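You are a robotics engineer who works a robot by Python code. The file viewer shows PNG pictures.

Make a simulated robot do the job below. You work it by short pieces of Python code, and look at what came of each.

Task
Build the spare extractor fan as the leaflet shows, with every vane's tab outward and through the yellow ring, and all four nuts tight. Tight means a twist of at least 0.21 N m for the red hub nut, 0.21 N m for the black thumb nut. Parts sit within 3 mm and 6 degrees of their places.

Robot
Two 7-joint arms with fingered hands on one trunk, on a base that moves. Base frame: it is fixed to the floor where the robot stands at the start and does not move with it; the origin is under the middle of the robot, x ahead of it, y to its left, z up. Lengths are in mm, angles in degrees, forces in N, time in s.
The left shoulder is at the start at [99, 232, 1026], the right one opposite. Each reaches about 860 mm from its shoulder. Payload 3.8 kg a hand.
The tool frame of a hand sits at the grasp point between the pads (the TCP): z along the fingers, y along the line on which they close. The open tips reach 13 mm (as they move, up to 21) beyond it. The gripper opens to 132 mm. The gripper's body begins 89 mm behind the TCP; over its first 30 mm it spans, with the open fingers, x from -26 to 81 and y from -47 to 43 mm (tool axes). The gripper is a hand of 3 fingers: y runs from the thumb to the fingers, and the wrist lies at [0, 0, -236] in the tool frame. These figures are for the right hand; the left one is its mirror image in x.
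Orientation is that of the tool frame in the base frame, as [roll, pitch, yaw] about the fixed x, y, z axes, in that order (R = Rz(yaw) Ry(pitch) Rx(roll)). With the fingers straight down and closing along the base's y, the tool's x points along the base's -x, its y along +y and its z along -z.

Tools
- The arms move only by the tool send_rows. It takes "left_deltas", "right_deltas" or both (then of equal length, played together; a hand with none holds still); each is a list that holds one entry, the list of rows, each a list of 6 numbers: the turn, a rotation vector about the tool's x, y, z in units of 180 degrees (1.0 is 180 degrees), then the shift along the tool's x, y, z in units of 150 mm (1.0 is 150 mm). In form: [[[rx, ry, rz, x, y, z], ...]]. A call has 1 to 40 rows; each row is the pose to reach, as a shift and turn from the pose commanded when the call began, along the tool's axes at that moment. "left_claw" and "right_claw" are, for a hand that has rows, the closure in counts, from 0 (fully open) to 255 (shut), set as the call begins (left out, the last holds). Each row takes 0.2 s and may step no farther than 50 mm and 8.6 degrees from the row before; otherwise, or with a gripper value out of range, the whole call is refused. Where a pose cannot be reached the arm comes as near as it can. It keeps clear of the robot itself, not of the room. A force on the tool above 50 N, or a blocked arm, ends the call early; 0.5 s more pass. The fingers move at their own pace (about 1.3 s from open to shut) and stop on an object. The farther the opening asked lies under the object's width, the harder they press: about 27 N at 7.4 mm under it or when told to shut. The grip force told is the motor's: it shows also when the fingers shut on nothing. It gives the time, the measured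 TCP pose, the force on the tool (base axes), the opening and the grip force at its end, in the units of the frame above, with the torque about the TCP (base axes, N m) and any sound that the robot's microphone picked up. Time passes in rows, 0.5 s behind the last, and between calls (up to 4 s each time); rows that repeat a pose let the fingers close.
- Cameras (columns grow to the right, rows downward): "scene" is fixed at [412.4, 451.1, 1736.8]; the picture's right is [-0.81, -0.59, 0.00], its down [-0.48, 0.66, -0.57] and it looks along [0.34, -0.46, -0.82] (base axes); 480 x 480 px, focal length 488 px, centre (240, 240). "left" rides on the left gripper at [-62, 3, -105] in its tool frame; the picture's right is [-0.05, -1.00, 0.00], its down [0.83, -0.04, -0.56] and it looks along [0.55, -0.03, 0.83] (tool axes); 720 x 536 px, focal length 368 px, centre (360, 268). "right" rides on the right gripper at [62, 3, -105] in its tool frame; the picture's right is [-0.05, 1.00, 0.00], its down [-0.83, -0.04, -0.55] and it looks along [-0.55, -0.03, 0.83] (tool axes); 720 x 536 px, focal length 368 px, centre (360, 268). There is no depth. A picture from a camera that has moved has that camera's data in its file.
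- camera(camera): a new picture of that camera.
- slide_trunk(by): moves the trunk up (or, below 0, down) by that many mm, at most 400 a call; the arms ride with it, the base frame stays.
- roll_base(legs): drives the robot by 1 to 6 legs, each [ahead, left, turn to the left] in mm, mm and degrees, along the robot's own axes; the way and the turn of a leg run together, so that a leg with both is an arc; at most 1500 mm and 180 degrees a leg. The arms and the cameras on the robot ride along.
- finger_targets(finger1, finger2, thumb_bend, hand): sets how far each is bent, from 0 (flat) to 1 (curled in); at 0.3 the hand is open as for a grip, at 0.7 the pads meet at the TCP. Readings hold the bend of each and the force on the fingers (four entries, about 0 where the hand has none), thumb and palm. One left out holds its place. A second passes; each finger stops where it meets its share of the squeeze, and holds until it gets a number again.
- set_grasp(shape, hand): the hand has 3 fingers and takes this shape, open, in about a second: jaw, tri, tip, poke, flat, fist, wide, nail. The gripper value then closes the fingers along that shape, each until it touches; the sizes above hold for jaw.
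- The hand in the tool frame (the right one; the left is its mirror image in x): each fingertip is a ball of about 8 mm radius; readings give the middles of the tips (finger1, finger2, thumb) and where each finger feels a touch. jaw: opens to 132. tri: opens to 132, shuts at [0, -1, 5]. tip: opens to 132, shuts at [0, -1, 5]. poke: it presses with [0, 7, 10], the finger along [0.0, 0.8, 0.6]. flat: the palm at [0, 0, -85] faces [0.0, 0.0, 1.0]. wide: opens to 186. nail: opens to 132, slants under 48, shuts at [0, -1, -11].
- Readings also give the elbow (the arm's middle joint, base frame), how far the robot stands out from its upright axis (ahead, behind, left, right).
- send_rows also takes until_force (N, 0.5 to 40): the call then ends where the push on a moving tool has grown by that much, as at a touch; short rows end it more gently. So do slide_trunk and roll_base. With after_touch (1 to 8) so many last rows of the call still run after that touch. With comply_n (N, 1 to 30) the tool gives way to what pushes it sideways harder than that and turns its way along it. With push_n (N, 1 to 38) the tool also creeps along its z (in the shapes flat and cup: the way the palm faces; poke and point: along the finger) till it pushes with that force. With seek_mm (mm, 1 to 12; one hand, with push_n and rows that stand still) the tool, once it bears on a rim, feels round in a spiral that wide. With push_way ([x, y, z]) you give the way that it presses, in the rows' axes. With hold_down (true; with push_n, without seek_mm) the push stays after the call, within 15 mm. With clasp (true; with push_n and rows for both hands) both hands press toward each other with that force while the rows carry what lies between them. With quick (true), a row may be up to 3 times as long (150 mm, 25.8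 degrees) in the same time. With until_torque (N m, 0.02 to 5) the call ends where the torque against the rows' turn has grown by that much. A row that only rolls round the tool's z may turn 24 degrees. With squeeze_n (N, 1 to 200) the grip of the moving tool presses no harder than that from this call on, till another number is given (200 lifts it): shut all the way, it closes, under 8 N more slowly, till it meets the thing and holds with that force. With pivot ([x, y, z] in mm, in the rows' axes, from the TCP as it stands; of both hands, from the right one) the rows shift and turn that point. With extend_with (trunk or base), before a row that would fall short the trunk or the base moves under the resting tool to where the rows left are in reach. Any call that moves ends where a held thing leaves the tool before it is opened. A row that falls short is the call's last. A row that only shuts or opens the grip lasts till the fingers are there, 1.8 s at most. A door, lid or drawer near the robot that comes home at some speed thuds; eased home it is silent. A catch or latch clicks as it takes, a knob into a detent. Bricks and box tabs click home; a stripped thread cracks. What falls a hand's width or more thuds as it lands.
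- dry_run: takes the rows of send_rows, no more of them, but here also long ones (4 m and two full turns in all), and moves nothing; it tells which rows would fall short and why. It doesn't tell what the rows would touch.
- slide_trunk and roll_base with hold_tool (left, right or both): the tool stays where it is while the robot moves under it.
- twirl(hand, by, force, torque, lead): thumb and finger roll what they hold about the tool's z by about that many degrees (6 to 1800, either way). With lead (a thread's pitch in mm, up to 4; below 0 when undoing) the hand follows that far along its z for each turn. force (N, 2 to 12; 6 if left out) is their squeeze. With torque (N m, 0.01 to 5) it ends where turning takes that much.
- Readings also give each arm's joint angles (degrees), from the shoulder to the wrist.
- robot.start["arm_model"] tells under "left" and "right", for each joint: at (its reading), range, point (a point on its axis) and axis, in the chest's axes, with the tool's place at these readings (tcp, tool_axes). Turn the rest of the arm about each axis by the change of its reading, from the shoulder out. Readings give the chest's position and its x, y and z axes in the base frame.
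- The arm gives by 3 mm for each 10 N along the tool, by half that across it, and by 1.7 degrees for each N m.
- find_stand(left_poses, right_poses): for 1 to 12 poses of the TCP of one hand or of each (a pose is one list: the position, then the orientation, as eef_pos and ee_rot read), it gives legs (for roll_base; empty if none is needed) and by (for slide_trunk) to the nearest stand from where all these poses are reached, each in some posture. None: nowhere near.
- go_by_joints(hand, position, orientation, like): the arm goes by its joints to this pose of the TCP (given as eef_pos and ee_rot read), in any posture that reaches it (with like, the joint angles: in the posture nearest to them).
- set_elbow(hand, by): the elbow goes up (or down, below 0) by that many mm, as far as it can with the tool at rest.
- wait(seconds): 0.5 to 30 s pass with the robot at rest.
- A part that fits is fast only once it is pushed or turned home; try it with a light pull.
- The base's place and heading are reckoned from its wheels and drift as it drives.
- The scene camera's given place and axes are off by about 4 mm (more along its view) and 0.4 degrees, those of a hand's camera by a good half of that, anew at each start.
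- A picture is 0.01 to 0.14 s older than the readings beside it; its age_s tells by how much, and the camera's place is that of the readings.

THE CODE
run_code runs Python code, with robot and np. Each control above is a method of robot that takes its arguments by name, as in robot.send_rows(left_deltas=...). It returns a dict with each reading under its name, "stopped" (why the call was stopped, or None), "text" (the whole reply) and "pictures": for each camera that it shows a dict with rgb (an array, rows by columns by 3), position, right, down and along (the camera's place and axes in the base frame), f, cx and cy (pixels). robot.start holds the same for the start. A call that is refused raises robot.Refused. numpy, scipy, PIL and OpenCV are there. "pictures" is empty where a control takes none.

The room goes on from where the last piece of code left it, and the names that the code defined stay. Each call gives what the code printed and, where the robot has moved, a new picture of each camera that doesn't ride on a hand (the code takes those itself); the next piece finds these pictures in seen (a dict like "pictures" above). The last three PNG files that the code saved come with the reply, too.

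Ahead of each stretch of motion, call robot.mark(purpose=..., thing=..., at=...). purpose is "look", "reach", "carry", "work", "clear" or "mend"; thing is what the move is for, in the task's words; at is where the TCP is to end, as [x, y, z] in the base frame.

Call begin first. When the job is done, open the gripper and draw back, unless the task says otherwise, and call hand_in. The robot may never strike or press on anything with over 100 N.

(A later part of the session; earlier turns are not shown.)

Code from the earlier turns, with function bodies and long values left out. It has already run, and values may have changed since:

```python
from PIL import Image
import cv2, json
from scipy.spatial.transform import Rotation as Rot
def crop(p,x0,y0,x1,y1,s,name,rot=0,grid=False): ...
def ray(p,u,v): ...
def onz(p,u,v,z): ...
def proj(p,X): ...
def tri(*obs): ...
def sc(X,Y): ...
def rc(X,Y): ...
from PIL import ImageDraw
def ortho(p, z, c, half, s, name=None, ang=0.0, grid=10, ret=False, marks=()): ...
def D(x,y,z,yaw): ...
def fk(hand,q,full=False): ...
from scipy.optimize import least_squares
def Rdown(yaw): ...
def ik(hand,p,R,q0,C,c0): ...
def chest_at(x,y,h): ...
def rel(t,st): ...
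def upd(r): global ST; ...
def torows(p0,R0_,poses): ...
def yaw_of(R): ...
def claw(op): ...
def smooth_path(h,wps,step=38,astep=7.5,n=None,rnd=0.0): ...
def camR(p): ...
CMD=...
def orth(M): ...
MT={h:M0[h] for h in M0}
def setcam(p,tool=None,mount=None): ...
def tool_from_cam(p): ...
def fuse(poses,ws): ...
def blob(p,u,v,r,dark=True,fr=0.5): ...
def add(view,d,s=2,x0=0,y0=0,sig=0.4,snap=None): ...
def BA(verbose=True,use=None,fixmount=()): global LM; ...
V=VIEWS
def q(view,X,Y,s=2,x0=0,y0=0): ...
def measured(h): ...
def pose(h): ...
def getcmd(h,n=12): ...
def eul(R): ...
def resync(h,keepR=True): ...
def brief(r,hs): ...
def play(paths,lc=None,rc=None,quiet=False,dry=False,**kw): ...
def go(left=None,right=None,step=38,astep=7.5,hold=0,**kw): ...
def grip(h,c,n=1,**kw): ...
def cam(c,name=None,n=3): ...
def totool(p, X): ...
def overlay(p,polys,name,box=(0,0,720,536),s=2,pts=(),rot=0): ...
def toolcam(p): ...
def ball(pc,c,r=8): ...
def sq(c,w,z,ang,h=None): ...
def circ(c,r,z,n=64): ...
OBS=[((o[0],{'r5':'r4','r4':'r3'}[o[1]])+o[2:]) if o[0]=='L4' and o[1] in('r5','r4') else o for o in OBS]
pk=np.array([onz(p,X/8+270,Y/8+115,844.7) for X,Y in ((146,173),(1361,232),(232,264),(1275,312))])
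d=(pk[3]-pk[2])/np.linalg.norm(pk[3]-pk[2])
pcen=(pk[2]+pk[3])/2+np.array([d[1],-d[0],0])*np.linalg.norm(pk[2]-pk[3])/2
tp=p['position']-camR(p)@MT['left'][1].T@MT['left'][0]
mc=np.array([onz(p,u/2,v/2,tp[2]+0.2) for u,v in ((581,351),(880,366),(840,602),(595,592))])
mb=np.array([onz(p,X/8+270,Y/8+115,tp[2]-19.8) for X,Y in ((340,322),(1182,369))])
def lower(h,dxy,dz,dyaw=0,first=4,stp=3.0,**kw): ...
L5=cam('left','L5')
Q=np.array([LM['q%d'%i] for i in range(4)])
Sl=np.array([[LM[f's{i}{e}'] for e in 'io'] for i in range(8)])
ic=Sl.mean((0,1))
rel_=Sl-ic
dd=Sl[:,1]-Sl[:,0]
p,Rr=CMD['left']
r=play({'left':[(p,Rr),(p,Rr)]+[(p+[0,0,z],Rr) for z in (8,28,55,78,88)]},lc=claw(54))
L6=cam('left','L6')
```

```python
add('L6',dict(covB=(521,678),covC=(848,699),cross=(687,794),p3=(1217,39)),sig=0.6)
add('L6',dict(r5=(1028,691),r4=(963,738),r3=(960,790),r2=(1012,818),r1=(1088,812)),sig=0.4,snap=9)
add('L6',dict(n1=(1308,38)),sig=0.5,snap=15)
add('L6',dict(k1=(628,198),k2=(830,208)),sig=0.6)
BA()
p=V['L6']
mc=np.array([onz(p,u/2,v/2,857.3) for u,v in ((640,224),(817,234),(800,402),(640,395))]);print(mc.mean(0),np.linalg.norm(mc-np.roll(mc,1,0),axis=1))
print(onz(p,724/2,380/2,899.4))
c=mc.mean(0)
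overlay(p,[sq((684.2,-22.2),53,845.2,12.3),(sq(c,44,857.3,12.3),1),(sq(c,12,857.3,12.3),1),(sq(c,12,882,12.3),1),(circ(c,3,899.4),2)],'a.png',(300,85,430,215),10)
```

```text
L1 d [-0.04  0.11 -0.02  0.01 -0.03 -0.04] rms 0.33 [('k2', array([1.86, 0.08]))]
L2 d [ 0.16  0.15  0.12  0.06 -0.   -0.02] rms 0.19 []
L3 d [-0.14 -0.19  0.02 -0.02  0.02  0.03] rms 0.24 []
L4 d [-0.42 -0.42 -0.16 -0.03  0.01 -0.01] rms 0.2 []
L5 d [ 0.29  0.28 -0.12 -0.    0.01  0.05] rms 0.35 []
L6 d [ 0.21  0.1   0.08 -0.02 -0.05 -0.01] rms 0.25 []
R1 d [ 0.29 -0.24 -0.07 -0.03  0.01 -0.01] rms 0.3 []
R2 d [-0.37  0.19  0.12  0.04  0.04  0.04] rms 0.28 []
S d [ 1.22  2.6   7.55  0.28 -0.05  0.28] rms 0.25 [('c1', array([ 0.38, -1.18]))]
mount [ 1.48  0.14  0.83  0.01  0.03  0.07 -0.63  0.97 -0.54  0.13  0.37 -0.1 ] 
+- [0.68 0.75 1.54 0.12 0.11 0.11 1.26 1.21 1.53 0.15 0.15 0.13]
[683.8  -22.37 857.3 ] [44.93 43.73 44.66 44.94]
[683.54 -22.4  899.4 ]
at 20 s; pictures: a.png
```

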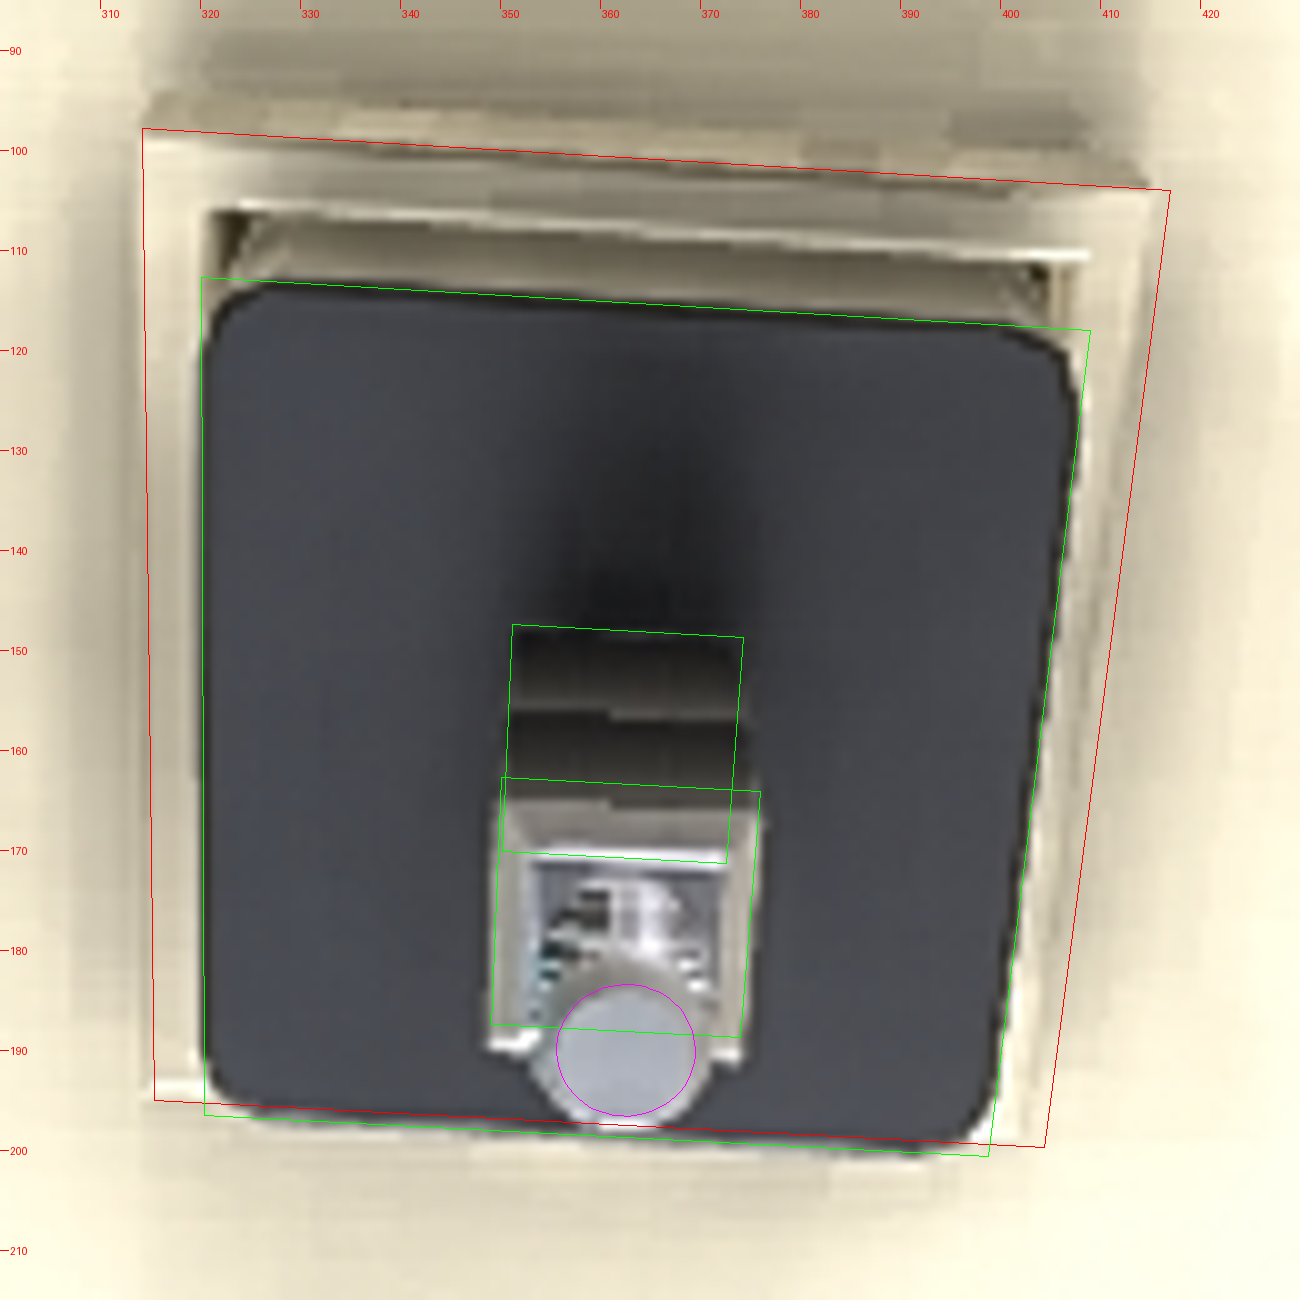

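```python
robot.mark(purpose="reach",thing="grey wheel",at=[607.4,225.8,860])
r=go(left=[((660,70,955),-76),((610,212,935),-73),((607.4,225.8,900),-73),((607.4,225.8,860),-73)],lc=claw(44))
L7=cam('left','L7');crop(L7,0,0,720,536,2,'a.png')
```

```text
left pos [607.9, 226.7, 859.8] rot [179.9, 0.2, -73.0] err [ 0.5  0.9 -0.2] F [0.3, -0.4, 0.5] T [0.03, -0.03, -0.04] open 44.4 grip 0.0
   ['clock: 22.3'] | stopped: None
cam L7 tool [607.56 226.12 859.82] camerr [ 0.1  0.2 -0.4]
at 22 s; pictures: scene, a.png
```

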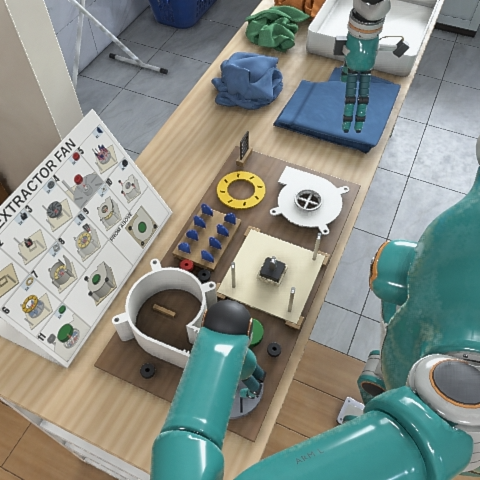

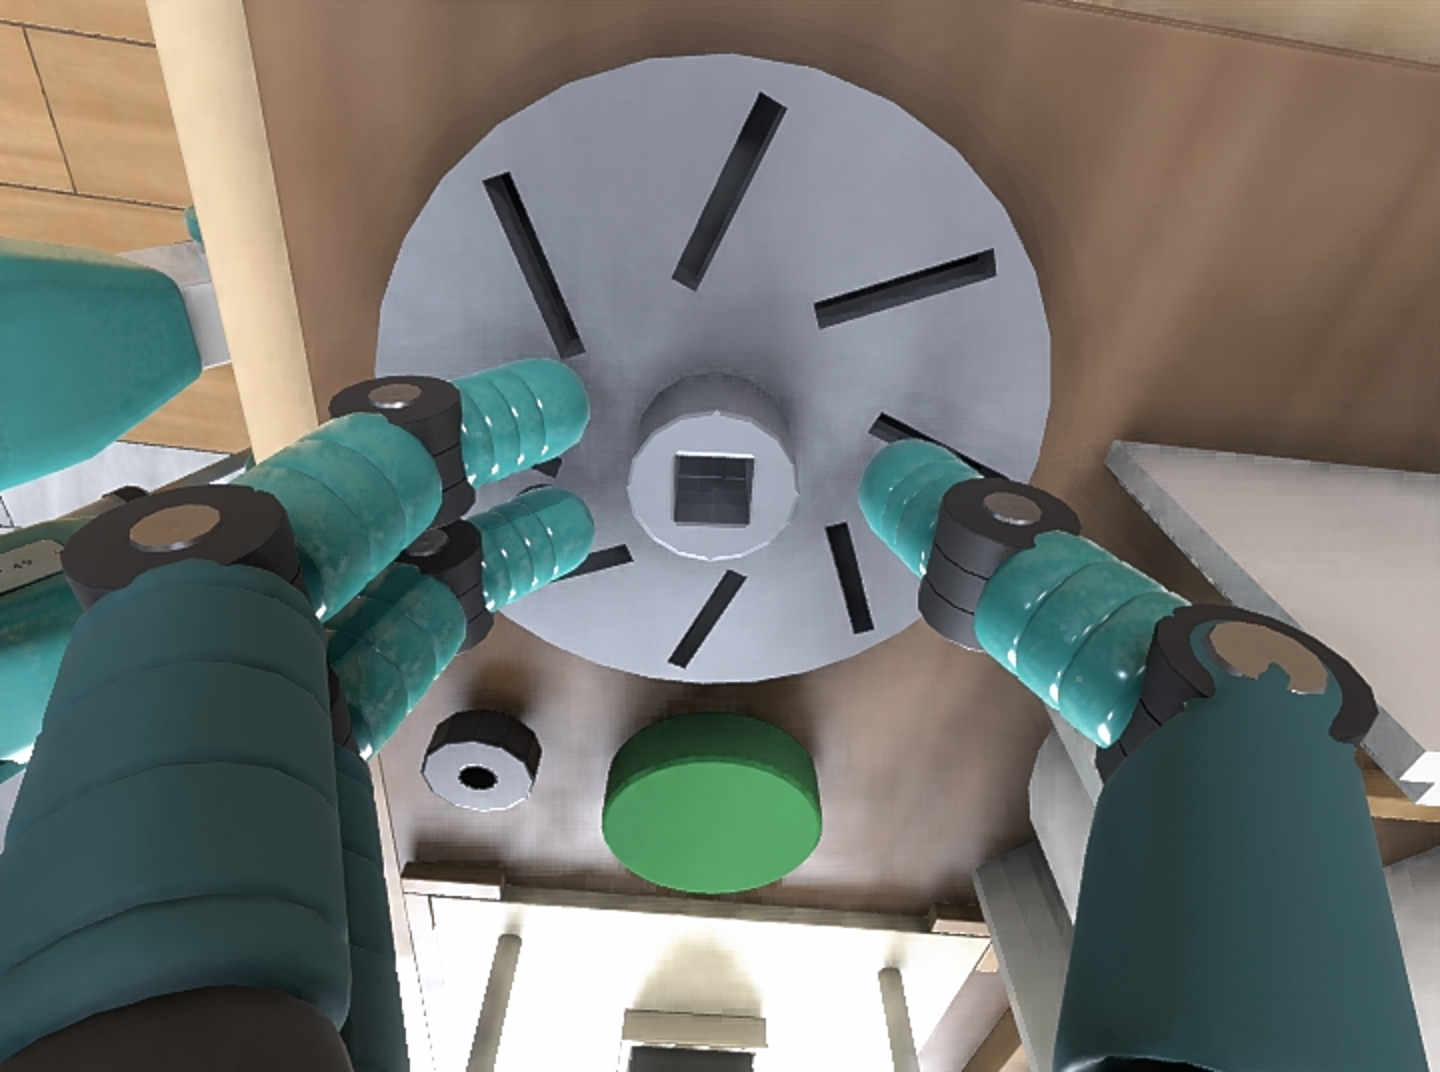

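```python
from scipy.ndimage import map_coordinates,gaussian_filter
def tealmask(rgb,dil=7):
    f=rgb.astype(int);m=((f[...,1]-f[...,0]>22)&(f[...,2]-f[...,0]>18)&(abs(f[...,1]-f[...,2])<32)).astype(np.uint8)
    m=cv2.morphologyEx(m,cv2.MORPH_OPEN,np.ones((3,3),np.uint8))
    return cv2.dilate(m,np.ones((dil,dil),np.uint8))>0
def seg(a,b,n_out,n,m=0.12):
    t=np.linspace(m,1-m,n)[:,None];a=np.array(a,float);b=np.array(b,float)
    return a+(b-a)*t,np.tile((b-a)/np.linalg.norm(b-a),(n,1)),np.tile(np.array(n_out,float),(n,1))
def cat(L): return tuple(np.concatenate([l[i] for l in L]) for i in range(3))
def cseg(c,r,z,a0=0,a1=360,n=48,sign=1):
    t=np.radians(np.linspace(a0,a1,n,endpoint=False));u=np.c_[np.cos(t),np.sin(t),0*t]
    return np.array([c[0],c[1],z])+r*u,np.c_[-np.sin(t),np.cos(t),0*t],sign*u
def rectseg(c,l,w,ang,z,nl=10,nw=2,sign=1):
    a=np.radians(ang);u=np.array([np.cos(a),np.sin(a),0]);v=np.array([-np.sin(a),np.cos(a),0]);c=np.array([c[0],c[1],z])
    return cat([seg(c-u*l/2+s*v*w/2,c+u*l/2+s*v*w/2,sign*s*v,nl,0.08) for s in(1,-1)]+[seg(c+s*u*l/2-v*w/2,c+s*u*l/2+v*w/2,sign*s*u,nw,0.3 if w<8 else 0.15) for s in(1,-1)])
def place(E,x):
    # x = [px,py,pz, rx,ry,rz(deg)] : yaw rz then small tilts in world axes
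    Rr=Rot.from_rotvec(np.radians([x[3],x[4],0])).as_matrix()@Rot.from_euler('z',x[5],degrees=True).as_matrix()
    return E[0]@Rr.T+x[:3],E[1]@Rr.T,E[2]@Rr.T
def find_edges(p,E,rad,g,mask,thr,pol=1):
    uv=proj(p,E[0]);t=proj(p,E[0]+0.2*E[1])-uv;t/=np.linalg.norm(t,axis=1)[:,None]+1e-9
    n=np.c_[-t[:,1],t[:,0]];o=proj(p,E[0]+0.2*E[2])-uv;n*=np.sign((n*o).sum(1))[:,None]
    s=np.arange(-rad-1,rad+1.01,0.25);prof=0
    for k in(-0.8,0,0.8):
        Q=uv[:,None]+s[None,:,None]*n[:,None]+k*t[:,None]-0.5
        prof=prof+map_coordinates(g,[Q[...,1],Q[...,0]],order=1,mode='nearest')/3
    d=(prof[:,4:]-prof[:,:-4]);ss=s[2:-2];d=d*pol if pol else abs(d)
    dw=d*np.exp(-0.5*(ss/(rad*1.0))**2)
    j=np.clip(dw.argmax(1),2,len(ss)-3);i=np.arange(len(j))
    W=np.stack([np.maximum(d[i,np.clip(j+k,0,len(ss)-1)]-0.5*d[i,j],0) for k in range(-4,5)],1)
    off=ss[j]+(W@(np.arange(-4,5)*0.25))/(W.sum(1)+1e-9)
    e=uv+off[:,None]*n;H,Wd=g.shape
    ok=(d[i,j]>thr)&(e[:,0]>3)&(e[:,0]<Wd-3)&(e[:,1]>3)&(e[:,1]<H-3)&(j>2)&(j<len(ss)-3)
    if mask is not None: ok&=~mask[np.clip(e[:,1].astype(int),0,H-1),np.clip(e[:,0].astype(int),0,Wd-1)]
    return e,n,ok
def gray(p): return gaussian_filter(p['rgb'].astype(float).mean(2),0.5)
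def efit(views,model,x0,sig,rads=(6,3,2,1.5),thr=8,chan=gray,pol=1,mask=tealmask,show=None,verbose=True):
    if isinstance(views,dict): views=[views]
    x=np.array(x0,float);x0=x.copy();sig=np.array(sig,float);G=[chan(p) for p in views];Mk=[mask(p['rgb']) if mask else None for p in views]
    for rad in rads:
        F=[find_edges(p,model(x,i),rad,G[i],Mk[i],thr,pol) for i,p in enumerate(views)]
        def res(x):
            return np.concatenate([(((proj(p,model(x,i)[0])-F[i][0])*F[i][1]).sum(1))[F[i][2]]/0.5 for i,p in enumerate(views)]+[(x-x0)/sig])
        s=least_squares(res,x,loss='cauchy',f_scale=max(rad/2,1),x_scale=np.minimum(sig,1));x=s.x
    e=s.fun[:-len(x)]*0.5;sd=np.sqrt(np.diag(np.linalg.pinv(s.jac.T@s.jac)))
    if verbose: print('fit',x,'\n  +-',sd,'n',len(e),'/',sum(len(f[2]) for f in F),'mad',np.median(abs(e)).round(2))
    if show:
        p=views[0];uv=proj(p,model(x,0)[0]);lo=np.maximum(uv.min(0)-15,0).astype(int);hi=np.minimum(uv.max(0)+15,p['rgb'].shape[1::-1]).astype(int);sc_=min(1100/max(hi-lo),10)
        im=Image.fromarray(p['rgb'][lo[1]:hi[1],lo[0]:hi[0]]).resize(tuple(((hi-lo)*sc_).astype(int)),Image.BICUBIC);d=ImageDraw.Draw(im)
        for a,ok in zip((uv-lo)*sc_,F[0][2]): d.ellipse([a[0]-1.5,a[1]-1.5,a[0]+1.5,a[1]+1.5],fill=(255,0,0) if ok else (255,255,0))
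        im.save(show)
    return x
# wheel model: yaw = direction of its square hole; slot centre radius, phase, slot direction, length, width
def wheel(g,slots=range(8),hub=None):
    L=[rectseg((g[0]*np.cos(np.radians(g[1]+45*k)),g[0]*np.sin(np.radians(g[1]+45*k))),g[3],g[4],g[2]+45*k,0) for k in slots]
    if hub is not None: L.append(rectseg((0,0),hub[1],hub[1],0,hub[0],4,4))
    return cat(L)
xw=efit([V['L7'],V['L1'],V['L2']],lambda x,i:place(wheel(x[6:11],hub=x[11:13]),x[:6]),[606,225.4,845,0,0,17,41,0,-25,28.2,4,16,12.6],[3,3,3,1,1,3,2,3,3,2,1,2,1],show='a.png')
r=grip('left',255,squeeze_n=22)
if 15<r['left_opening']<32:
    robot.mark(purpose="carry",thing="grey wheel",at=[685.2,-22.1,886])
    r=go(left=[((607.4,225.8,925),-73),((615,200,962),-73.5),((678,0,962),-77.3),((685.2,-22.1,950),-77.8),((685.2,-22.1,934),-77.8)])
    L8=cam('left','L8');crop(L8,0,0,720,536,2,'b.png')
```

```text
fit [606.04 225.82 845.18  -0.23  -0.65  17.33  41.02  -0.3  -25.09  28.54
   4.27  16.27  12.93] 
  +- [0.03 0.04 0.08 0.13 0.14 0.86 0.05 0.87 0.88 0.11 0.05 0.16 0.13] n 486 / 624 mad 0.31
left pos [608.1, 226.7, 859.4] rot [179.9, 0.2, -73.0] err [ 0.7  0.9 -0.6] F [-0.3, 0.5, -0.3] T [-0.05, 0.02, 0.0] open 20.9 grip 21.6
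   ['clock: 23.8'] | stopped: None
   tips [[-11.9, 17.0, 4.6], [12.2, 16.2, 5.0], [-0.5, -19.4, 2.6]] ff [7.8, 7.3, 0.0, 0.0, 15.2, 0.0] {'left_touch': [[-8.5, 12.0, 4.8], [8.6, 12.1, 4.3], [-0.4, -12.8, 2.5]]}
left pos [684.9, -23.0, 934.0] rot [179.9, 0.0, -78.0] err [-0.3 -0.9  0. ] F [0.3, 0.3, -1.5] T [0.0, -0.01, 0.01] open 20.8 grip 21.8
   ['clock: 26.8'] | stopped: None
cam L8 tool [684.79 -22.77 934.03] camerr [-0.9 -1.2  0.1]
at 27 s; pictures: scene, a.png, b.png
```

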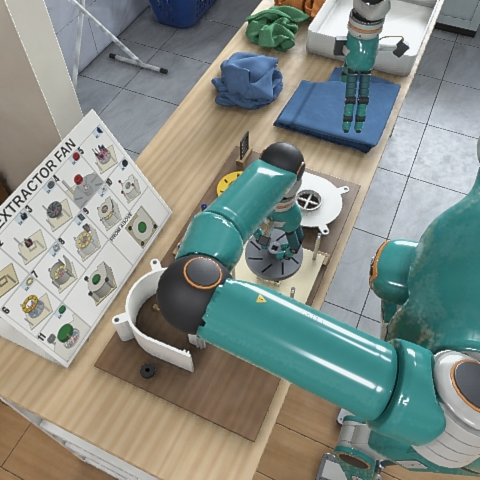

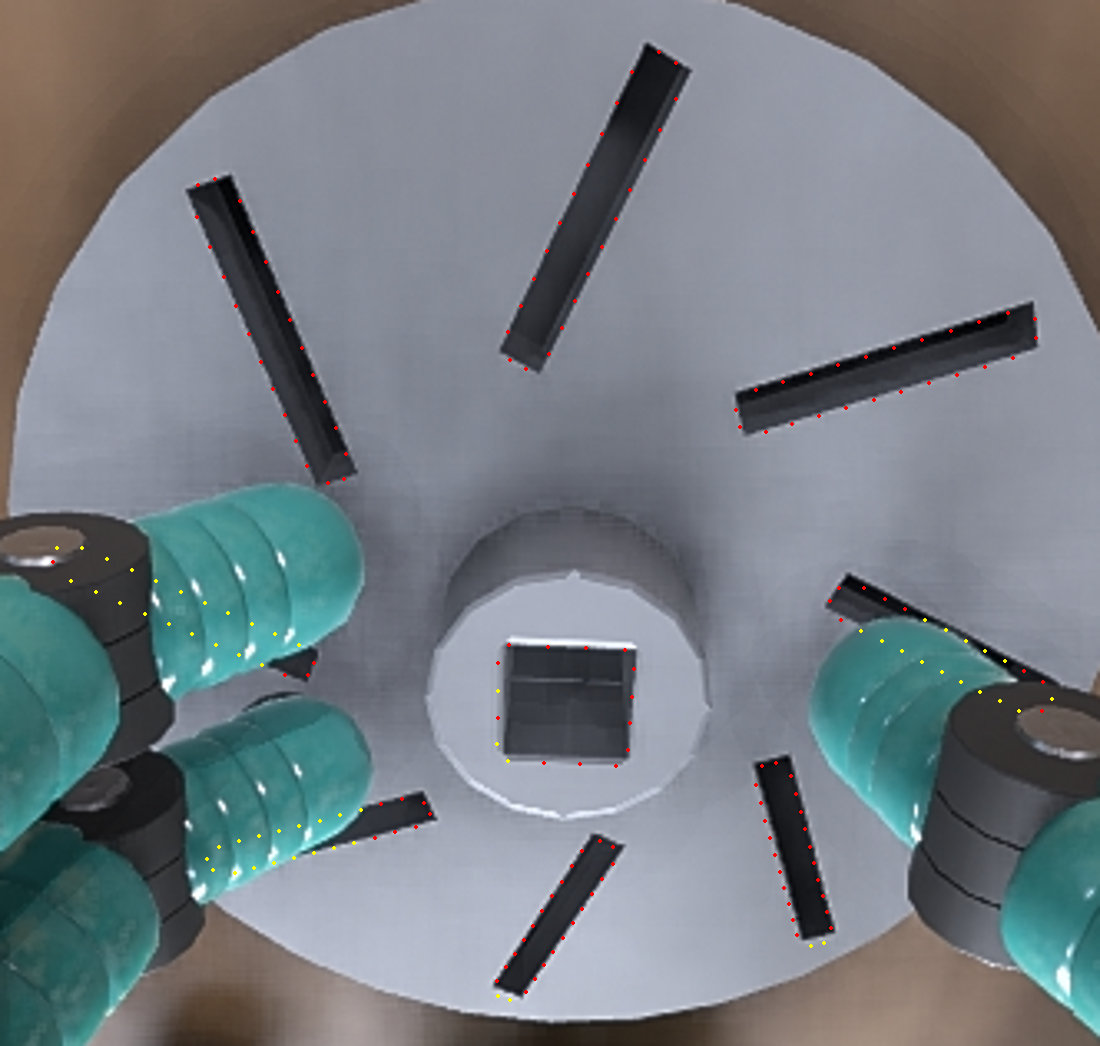

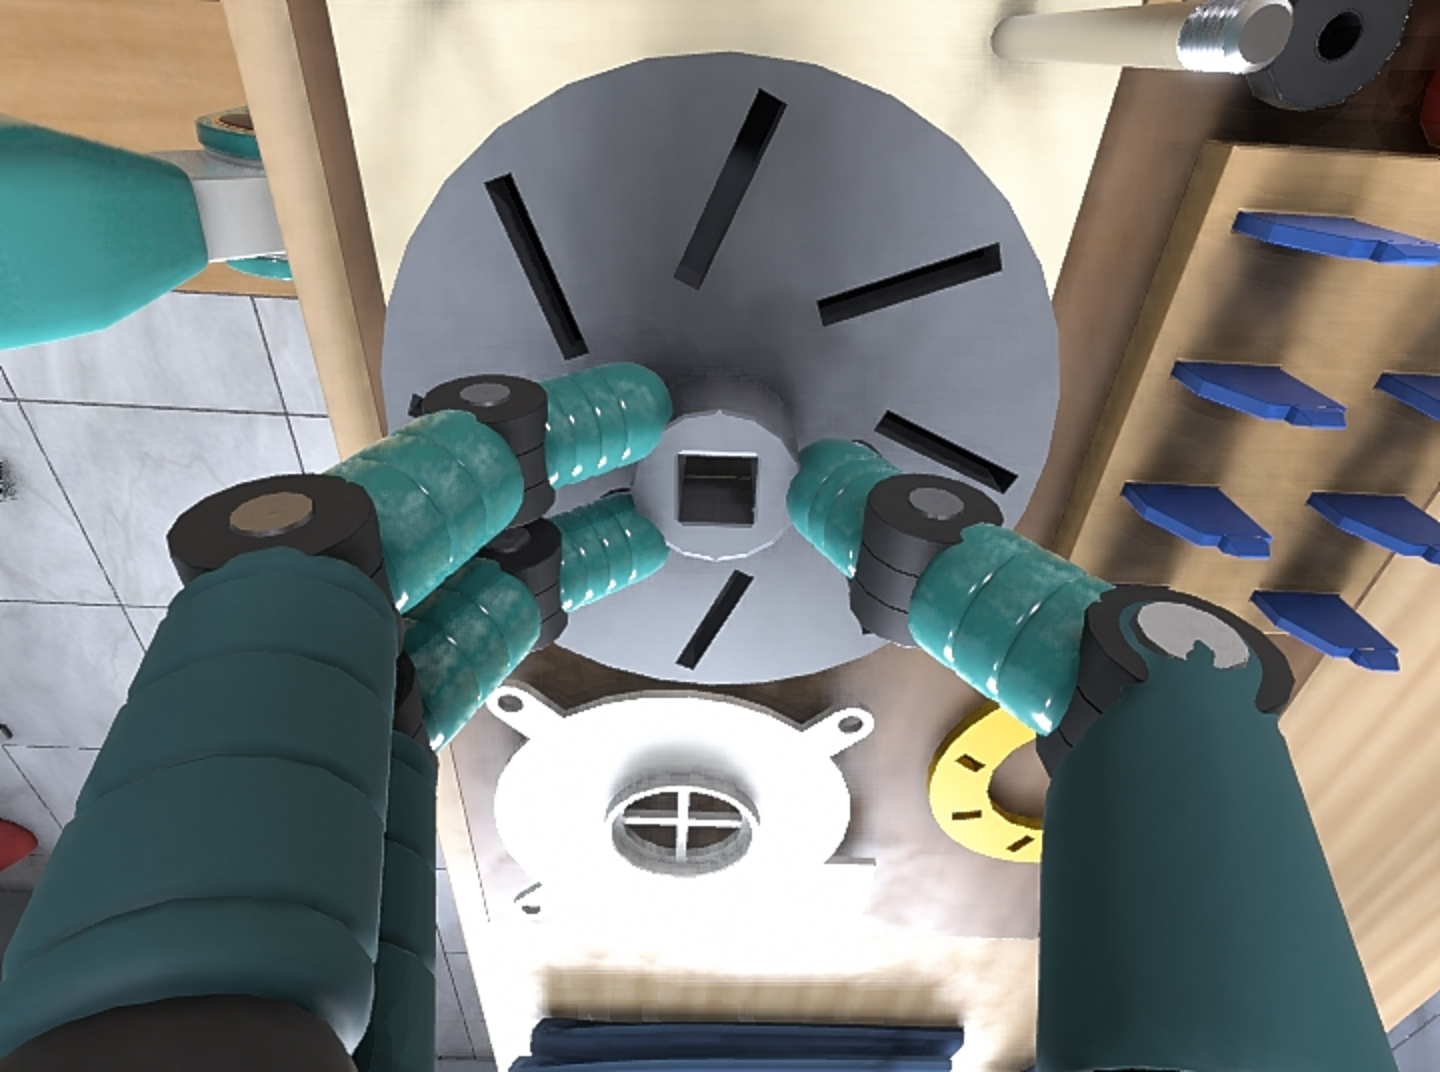

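```python
add('L8',dict(covB=(511,704),covC=(850,723),cross=(683,820),p3=(1263,31)),sig=0.6)
add('L8',dict(r4=(970,763),r3=(966,815),r2=(1020,844)),sig=0.4,snap=9)
add('L8',dict(n1=(1340,35)),sig=0.5,snap=16)
add('L7',dict(n2=(478,777)),sig=0.4,snap=13)
add('L7',dict(s6o=(774,100),s6i=(683,285),s7o=(996,262),s7i=(817,316),s5o=(497,177),s5i=(574,355),s1i=(837,525),s1o=(864,632),s2i=(737,573),s2o=(677,665),s0i=(876,422),s3i=(630,552),k1=(625,1040),k2=(767,1046)),sig=0.6)
BA()
WG=[41.0,0,-25,28.5,4.27];WH=[16.2,12.93]
def fitwheel(p,x0,show=None,hub=True,slots=range(8),sig=(5,5,5,3,3,5),**kw):
    E=wheel(WG,slots,WH if hub else None)
    return efit(p,lambda x,i:place(E,x),x0,sig,show=show,**kw)
print(fitwheel(V['L7'],[606,225.6,845,0,0,17.2]))
xw=fitwheel(V['L8'],[684,-23,919.2,0,0,12.4],show='a.png')
p=V['L6'];mc=np.array([onz(p,u/2,v/2,857.8) for u,v in ((640,224),(817,234),(800,402),(640,395))]);print(mc.mean(0),onz(p,724/2,380/2,899.8))
```

```text
L1 d [-0.04  0.14 -0.09  0.   -0.04 -0.04] rms 0.35 [('k2', array([2.03, 0.17]))]
L2 d [ 0.26  0.29  0.09  0.05 -0.01 -0.03] rms 0.18 []
L3 d [ 0.07 -0.11  0.03 -0.02  0.02  0.03] rms 0.24 []
L4 d [-0.35 -0.5  -0.25 -0.04  0.01 -0.03] rms 0.2 []
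L5 d [ 0.37  0.18 -0.18 -0.    0.01  0.05] rms 0.4 []
L6 d [ 0.29  0.17  0.1  -0.03 -0.03 -0.06] rms 0.25 []
L7 d [-0.29 -0.4   0.49  0.01 -0.   -0.08] rms 0.31 [('k1', array([-1.34, -0.24]))]
L8 d [-0.19  0.23 -0.24 -0.01 -0.02  0.18] rms 0.18 []
R1 d [ 0.3  -0.26 -0.06 -0.04  0.01 -0.01] rms 0.32 []
R2 d [-0.42  0.22  0.11  0.05  0.04  0.05] rms 0.29 []
S d [ 1.08  3.41  7.44  0.24 -0.06  0.24] rms 0.25 [('c1', array([ 0.36, -1.21]))]
mount [ 1.46  0.46  0.89 -0.02  0.06  0.11 -0.39  1.2  -0.59  0.13  0.34 -0.09] 
+- [0.63 0.71 1.53 0.11 0.1  0.1  1.21 1.18 1.53 0.15 0.14 0.12]
fit [605.72 225.53 845.33   0.14   0.02  17.1 ] 
  +- [0.03 0.05 0.11 0.12 0.16 0.04] n 155 / 208 mad 0.14
[605.72 225.53 845.33   0.14   0.02  17.1 ]
fit [683.8  -22.17 919.19  -0.11  -0.95  13.49] 
  +- [0.03 0.04 0.1  0.13 0.17 0.05] n 145 / 208 mad 0.12
[683.64 -22.27 857.8 ] [683.35 -22.27 899.8 ]
at 27 s; pictures: a.png
```

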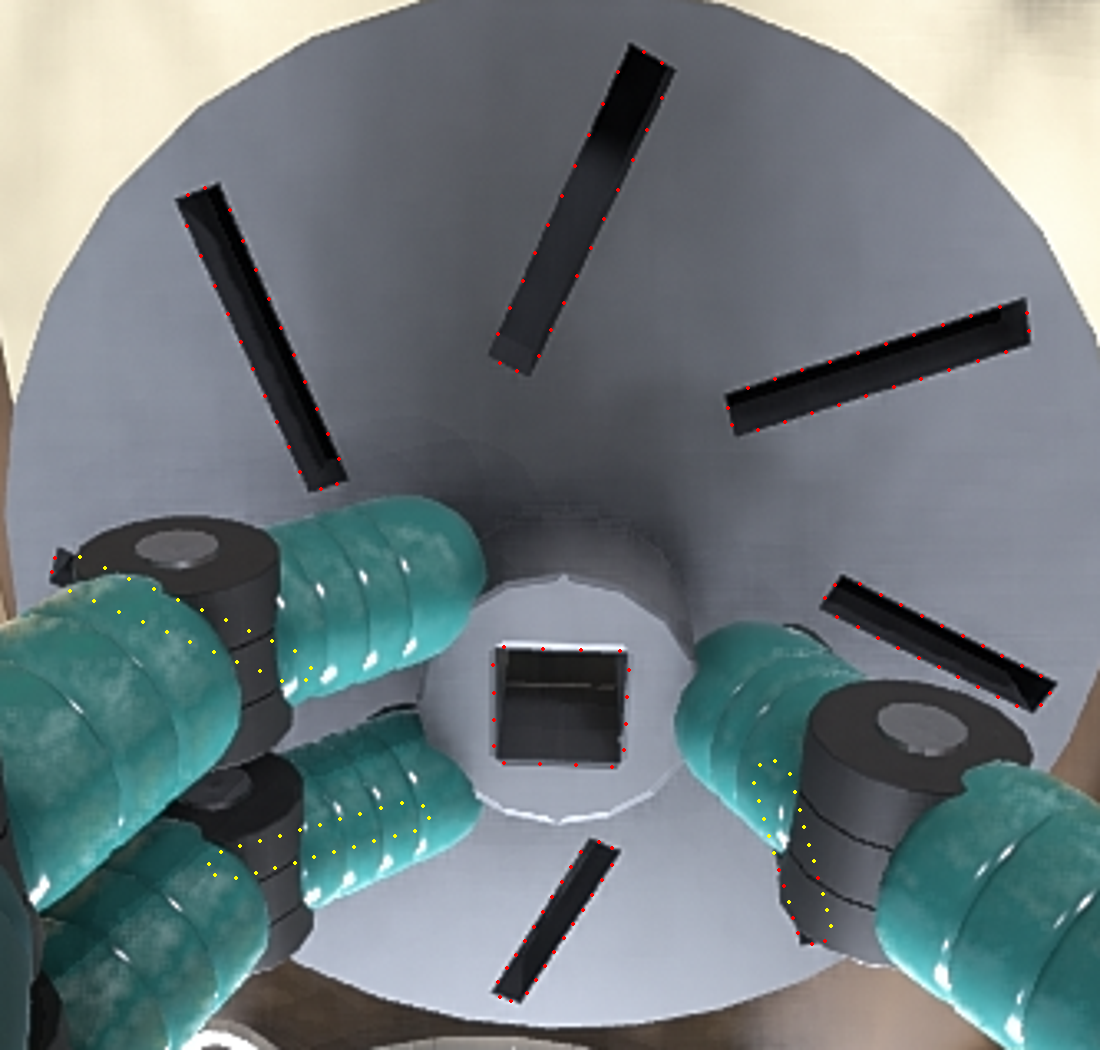

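```python
def lower(h,dxy,dz,rv=(0,0,0),first=4,stp=3.0,**kw):
    p,Rr=CMD[h];R2=Rot.from_rotvec(np.radians(rv)).as_matrix()@Rr;p2=p+[dxy[0],dxy[1],0]
    zs=[first/2,first]+list(np.linspace(first,dz,int(np.ceil((dz-first)/stp))+1)[1:])
    return play({h:[(p2-[0,0,z],R2) for z in zs]},**kw)
r=lower('left',(-0.15,-0.1),53,(0.1,0.9,-1.25),stp=4.5,until_force=7)
print(CMD['left'][0])
L9=cam('left','L9');crop(L9,0,0,720,536,2,'a.png')
xw=fitwheel(V['L9'],[683.6,-22.3,CMD['left'][0][2]-14.8,0,0,12.2])
```

```text
left pos [683.9, -21.5, 888.0] rot [179.1, 0.2, -79.2] err [-1.1  0.9  1. ] F [-0.5, 0.3, -1.0] T [0.02, -0.02, -0.01] open 20.7 grip 22.4
   ['clock: 30.1', "stopped in row 13 (left hand): the force on the tool changed by as much as was asked; the commanded pose now lies on the row's line, as far along as the tool got"] | stopped: stopped in row 13 (left hand): the force on the tool changed by as much as was asked; the commanded pose now lies on the row's line, as far along as the tool got
[685.01 -22.37 887.  ]
cam L9 tool [684.31 -22.05 887.81] camerr [-1.1  0.2  1.5]
fit [683.43 -21.51 873.46   0.14   0.22  12.36] 
  +- [0.03 0.05 0.1  0.13 0.17 0.05] n 142 / 208 mad 0.16
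at 30 s; pictures: scene, a.png
```

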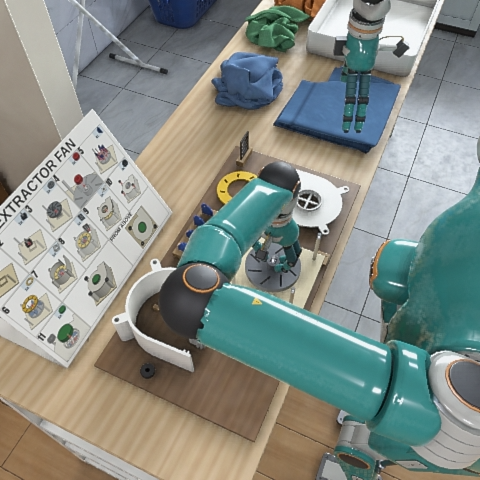

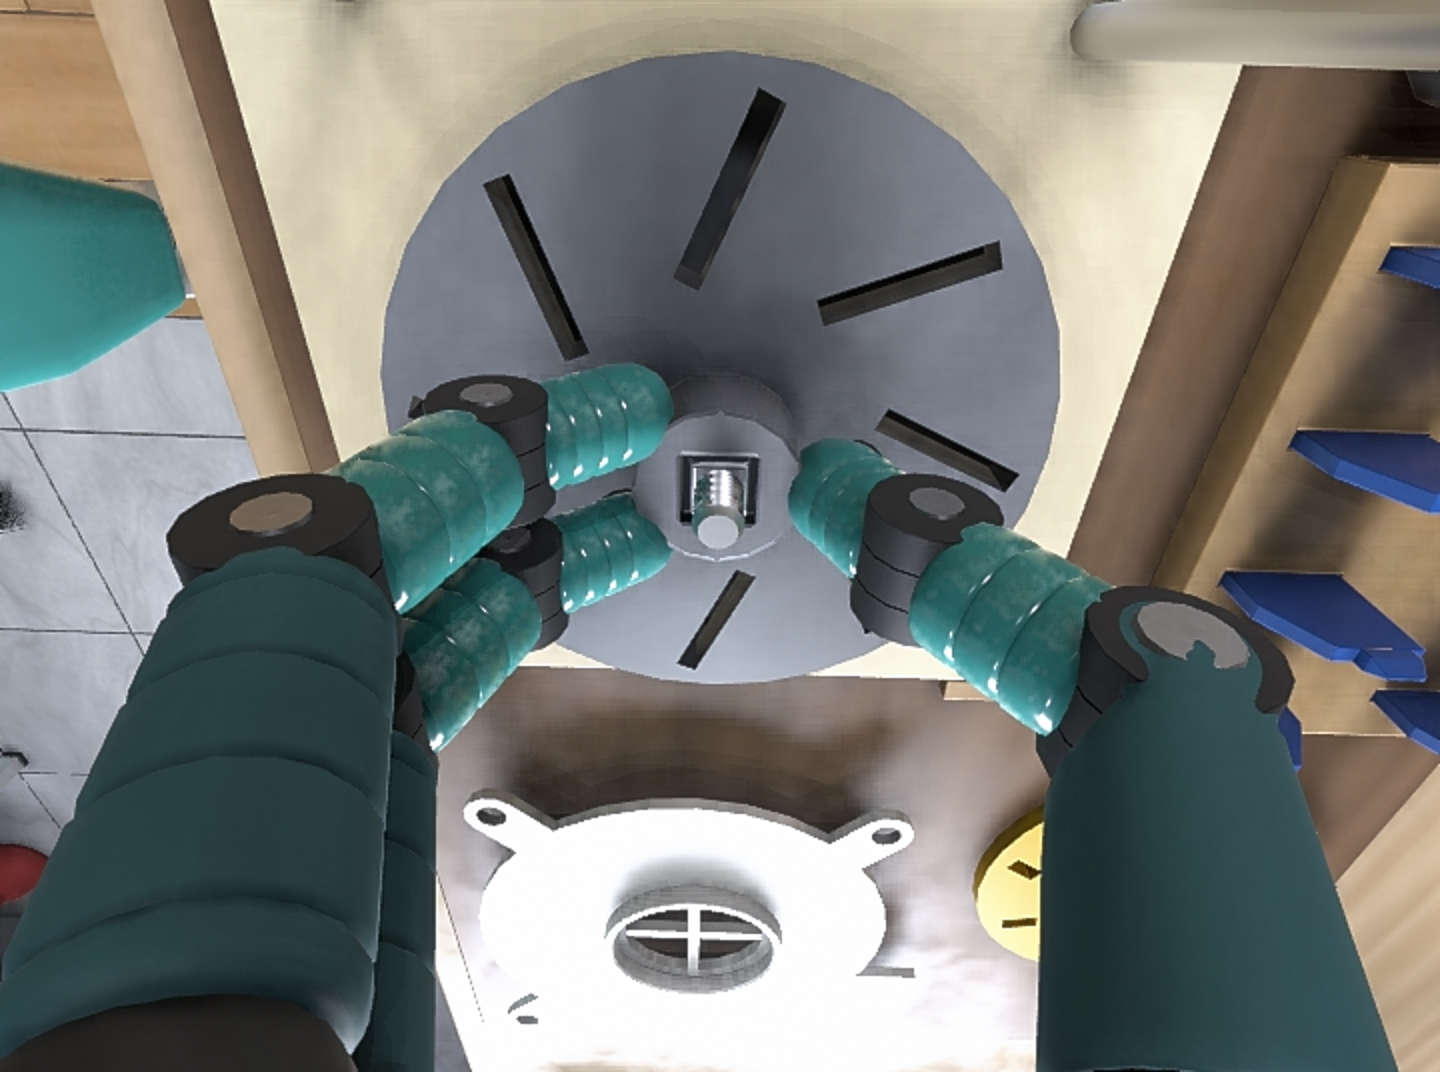

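```python
# wheel thickness from L2 and R1
overlay(V['L2'],[circ((605.7,225.5),59,845.3),(circ((605.7,225.5),59,833.3),1),(circ((605.7,225.5),59,830.3),2)],'a.png',(0,65,160,260),6)
c=(809.6,315.5)
overlay(V['L3'],[sq(c,44,852.6,11.4),(sq(c,44,832.6,11.4),1),sq(c,12,852.6,11.4),(sq(c,12,878.6,11.4),1),(sq(c,9.5,882.6,11.4),2),circ(c,3,894.6)],'b.png',(280,145,450,360),6)
crop(V['L9'],310,190,410,290,11,'c.png',grid=10)
```

```text
at 30 s; pictures: a.png, b.png, c.png
```

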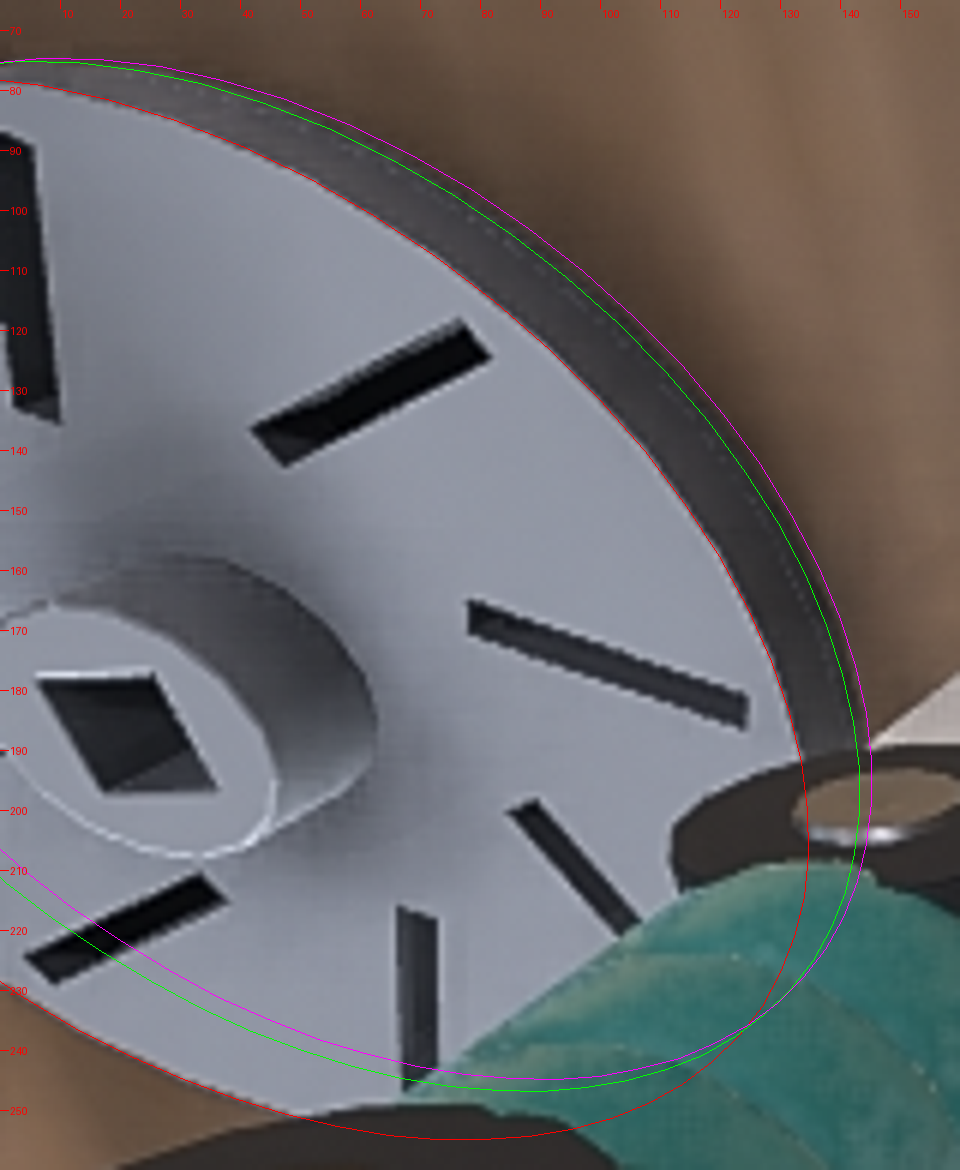

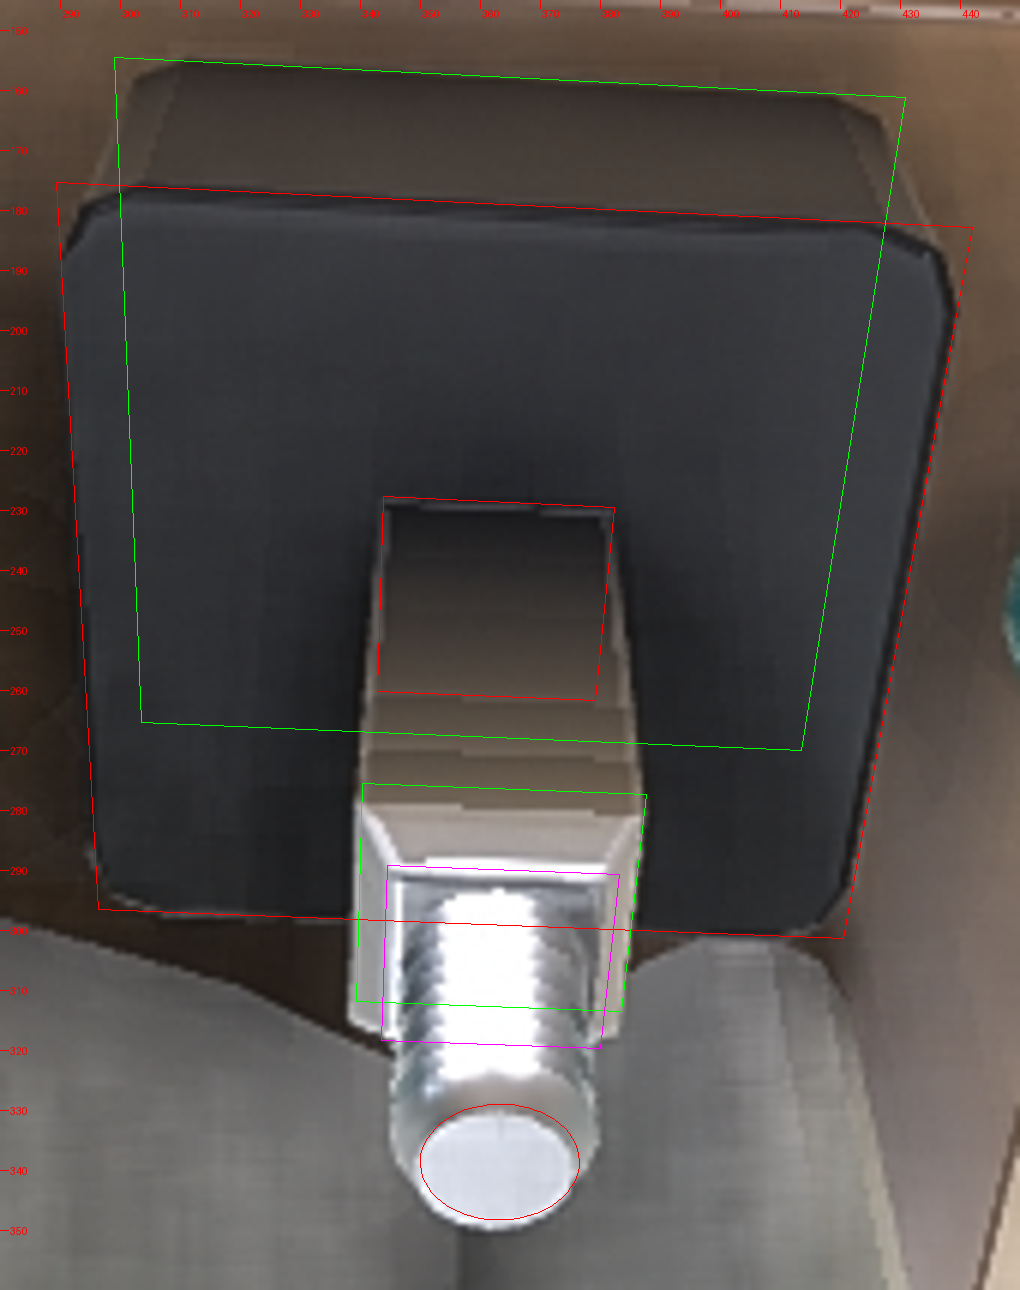

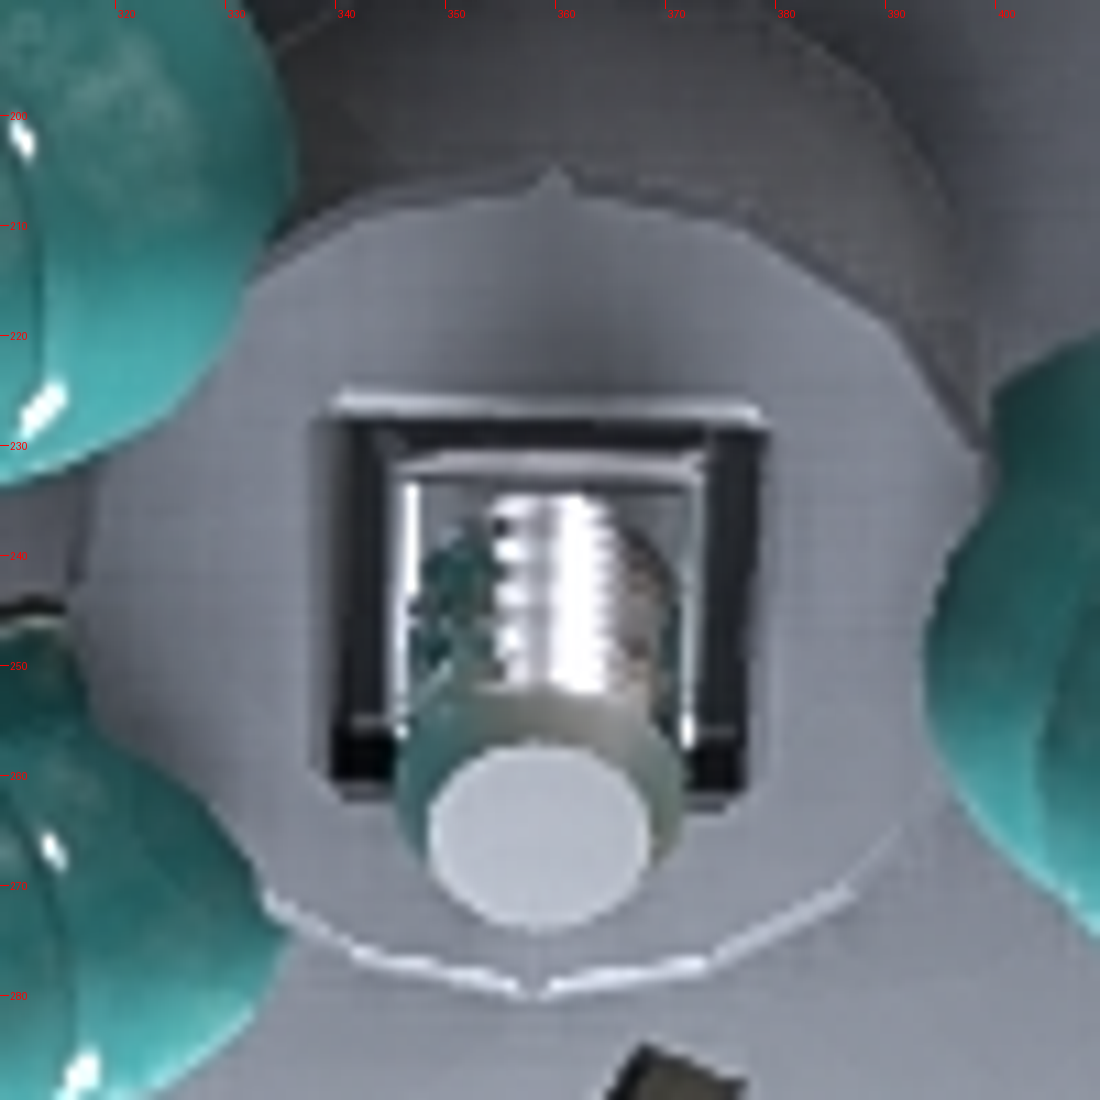

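```python
robot.mark(purpose="clear",thing="grey wheel",at=[685,-22.4,955])
p,Rr=CMD['left'];R2=Rdown(-78)
r=play({'left':[(p,Rr),(p,Rr)]+[(p+[0,0,z],R2) for z in (8,26,50,65,70)]},lc=claw(44))
L10=cam('left','L10');crop(L10,0,0,720,536,2,'a.png')
robot.mark(purpose="reach",thing="red hub nut",at=[843.4,74.1,846])
r=upd(robot.set_grasp(shape='tip',hand='left'));print(r['text'])
L11=cam('left');crop(L11,0,0,720,536,1.5,'b.png')
```

```text
left pos [684.3, -22.0, 958.1] rot [179.8, -0.1, -78.0] err [-0.7  0.4  1.1] F [0.0, 0.6, 0.0] T [0.01, -0.01, -0.03] open 44.4 grip 0.0
   ['clock: 32.8'] | stopped: None
cam L10 tool [684.35 -22.36 957.22] camerr [-1.3 -0.2 -0.2]
clock: 33.7
left_eef_pos: [684.3, -22.0, 958.3]
left_ee_rot: [179.8, -0.1, -78.1]
left_wrist_force: [-0.7, -0.1, 0.6]
left_torque: [0.0, 0.01, 0.0]
left_opening: 132.0
left_finger_force: 0.0
left_shape: tip
left_bend: [0.31, 0.31, 0.31]
left_finger forces: [0.0, 0.0, 0.0, 0.1, 0.0, 0.1]
left_fingertips: [[-11.4, 72.5, 5.2], [11.7, 72.9, 5.7], [0.2, -72.3, 5.1]]
left_joint angles: [114.6, 36.1, -83.9, 105.6, -78.8, 79.7, 94.5]
left_elbow: [619.1, 265.8, 1241.7]
right_eef_pos: [705.0, -294.8, 1110.2]
right_ee_rot: [179.9, 0.1, -145.0]
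right_wrist_force: [0.5, 0.1, -0.1]
right_torque: [0.01, 0.0, 0.02]
right_opening: 131.8
right_finger_force: 0.0
right_shape: jaw
right_bend: [0.3, 0.3, 0.3]
right_finger forces: [0.0, 0.1, 0.0, 0.0, 0.0, 0.1]
right_fingertips: [[11.8, 73.4, 4.7], [-11.9, 74.4, 4.6], [0.5, -75.7, 4.1]]
right_joint angles: [129.8, 96.8, -89.2, 121.3, 118.8, -96.3, -63.7]
right_elbow: [541.2, -540.1, 1298.3]
trunk travel left (down, up): [-450.0, 32.0]
robot x, y, heading: [304.5, -56.9, 9.6]
stands out: [470.0, 280.0, 325.0, 589.0]
chest position: [309.1, -58.0, 1154.6]
chest axes: [[0.951, 0.1633, -0.2626], [-0.1692, 0.9856, 0.0], [0.2589, 0.0444, 0.9649]]
cam None tool [684.35 -22.37 957.34] camerr [-1.3 -0.3  0. ]
at 34 s; pictures: scene, a.png, b.png
```

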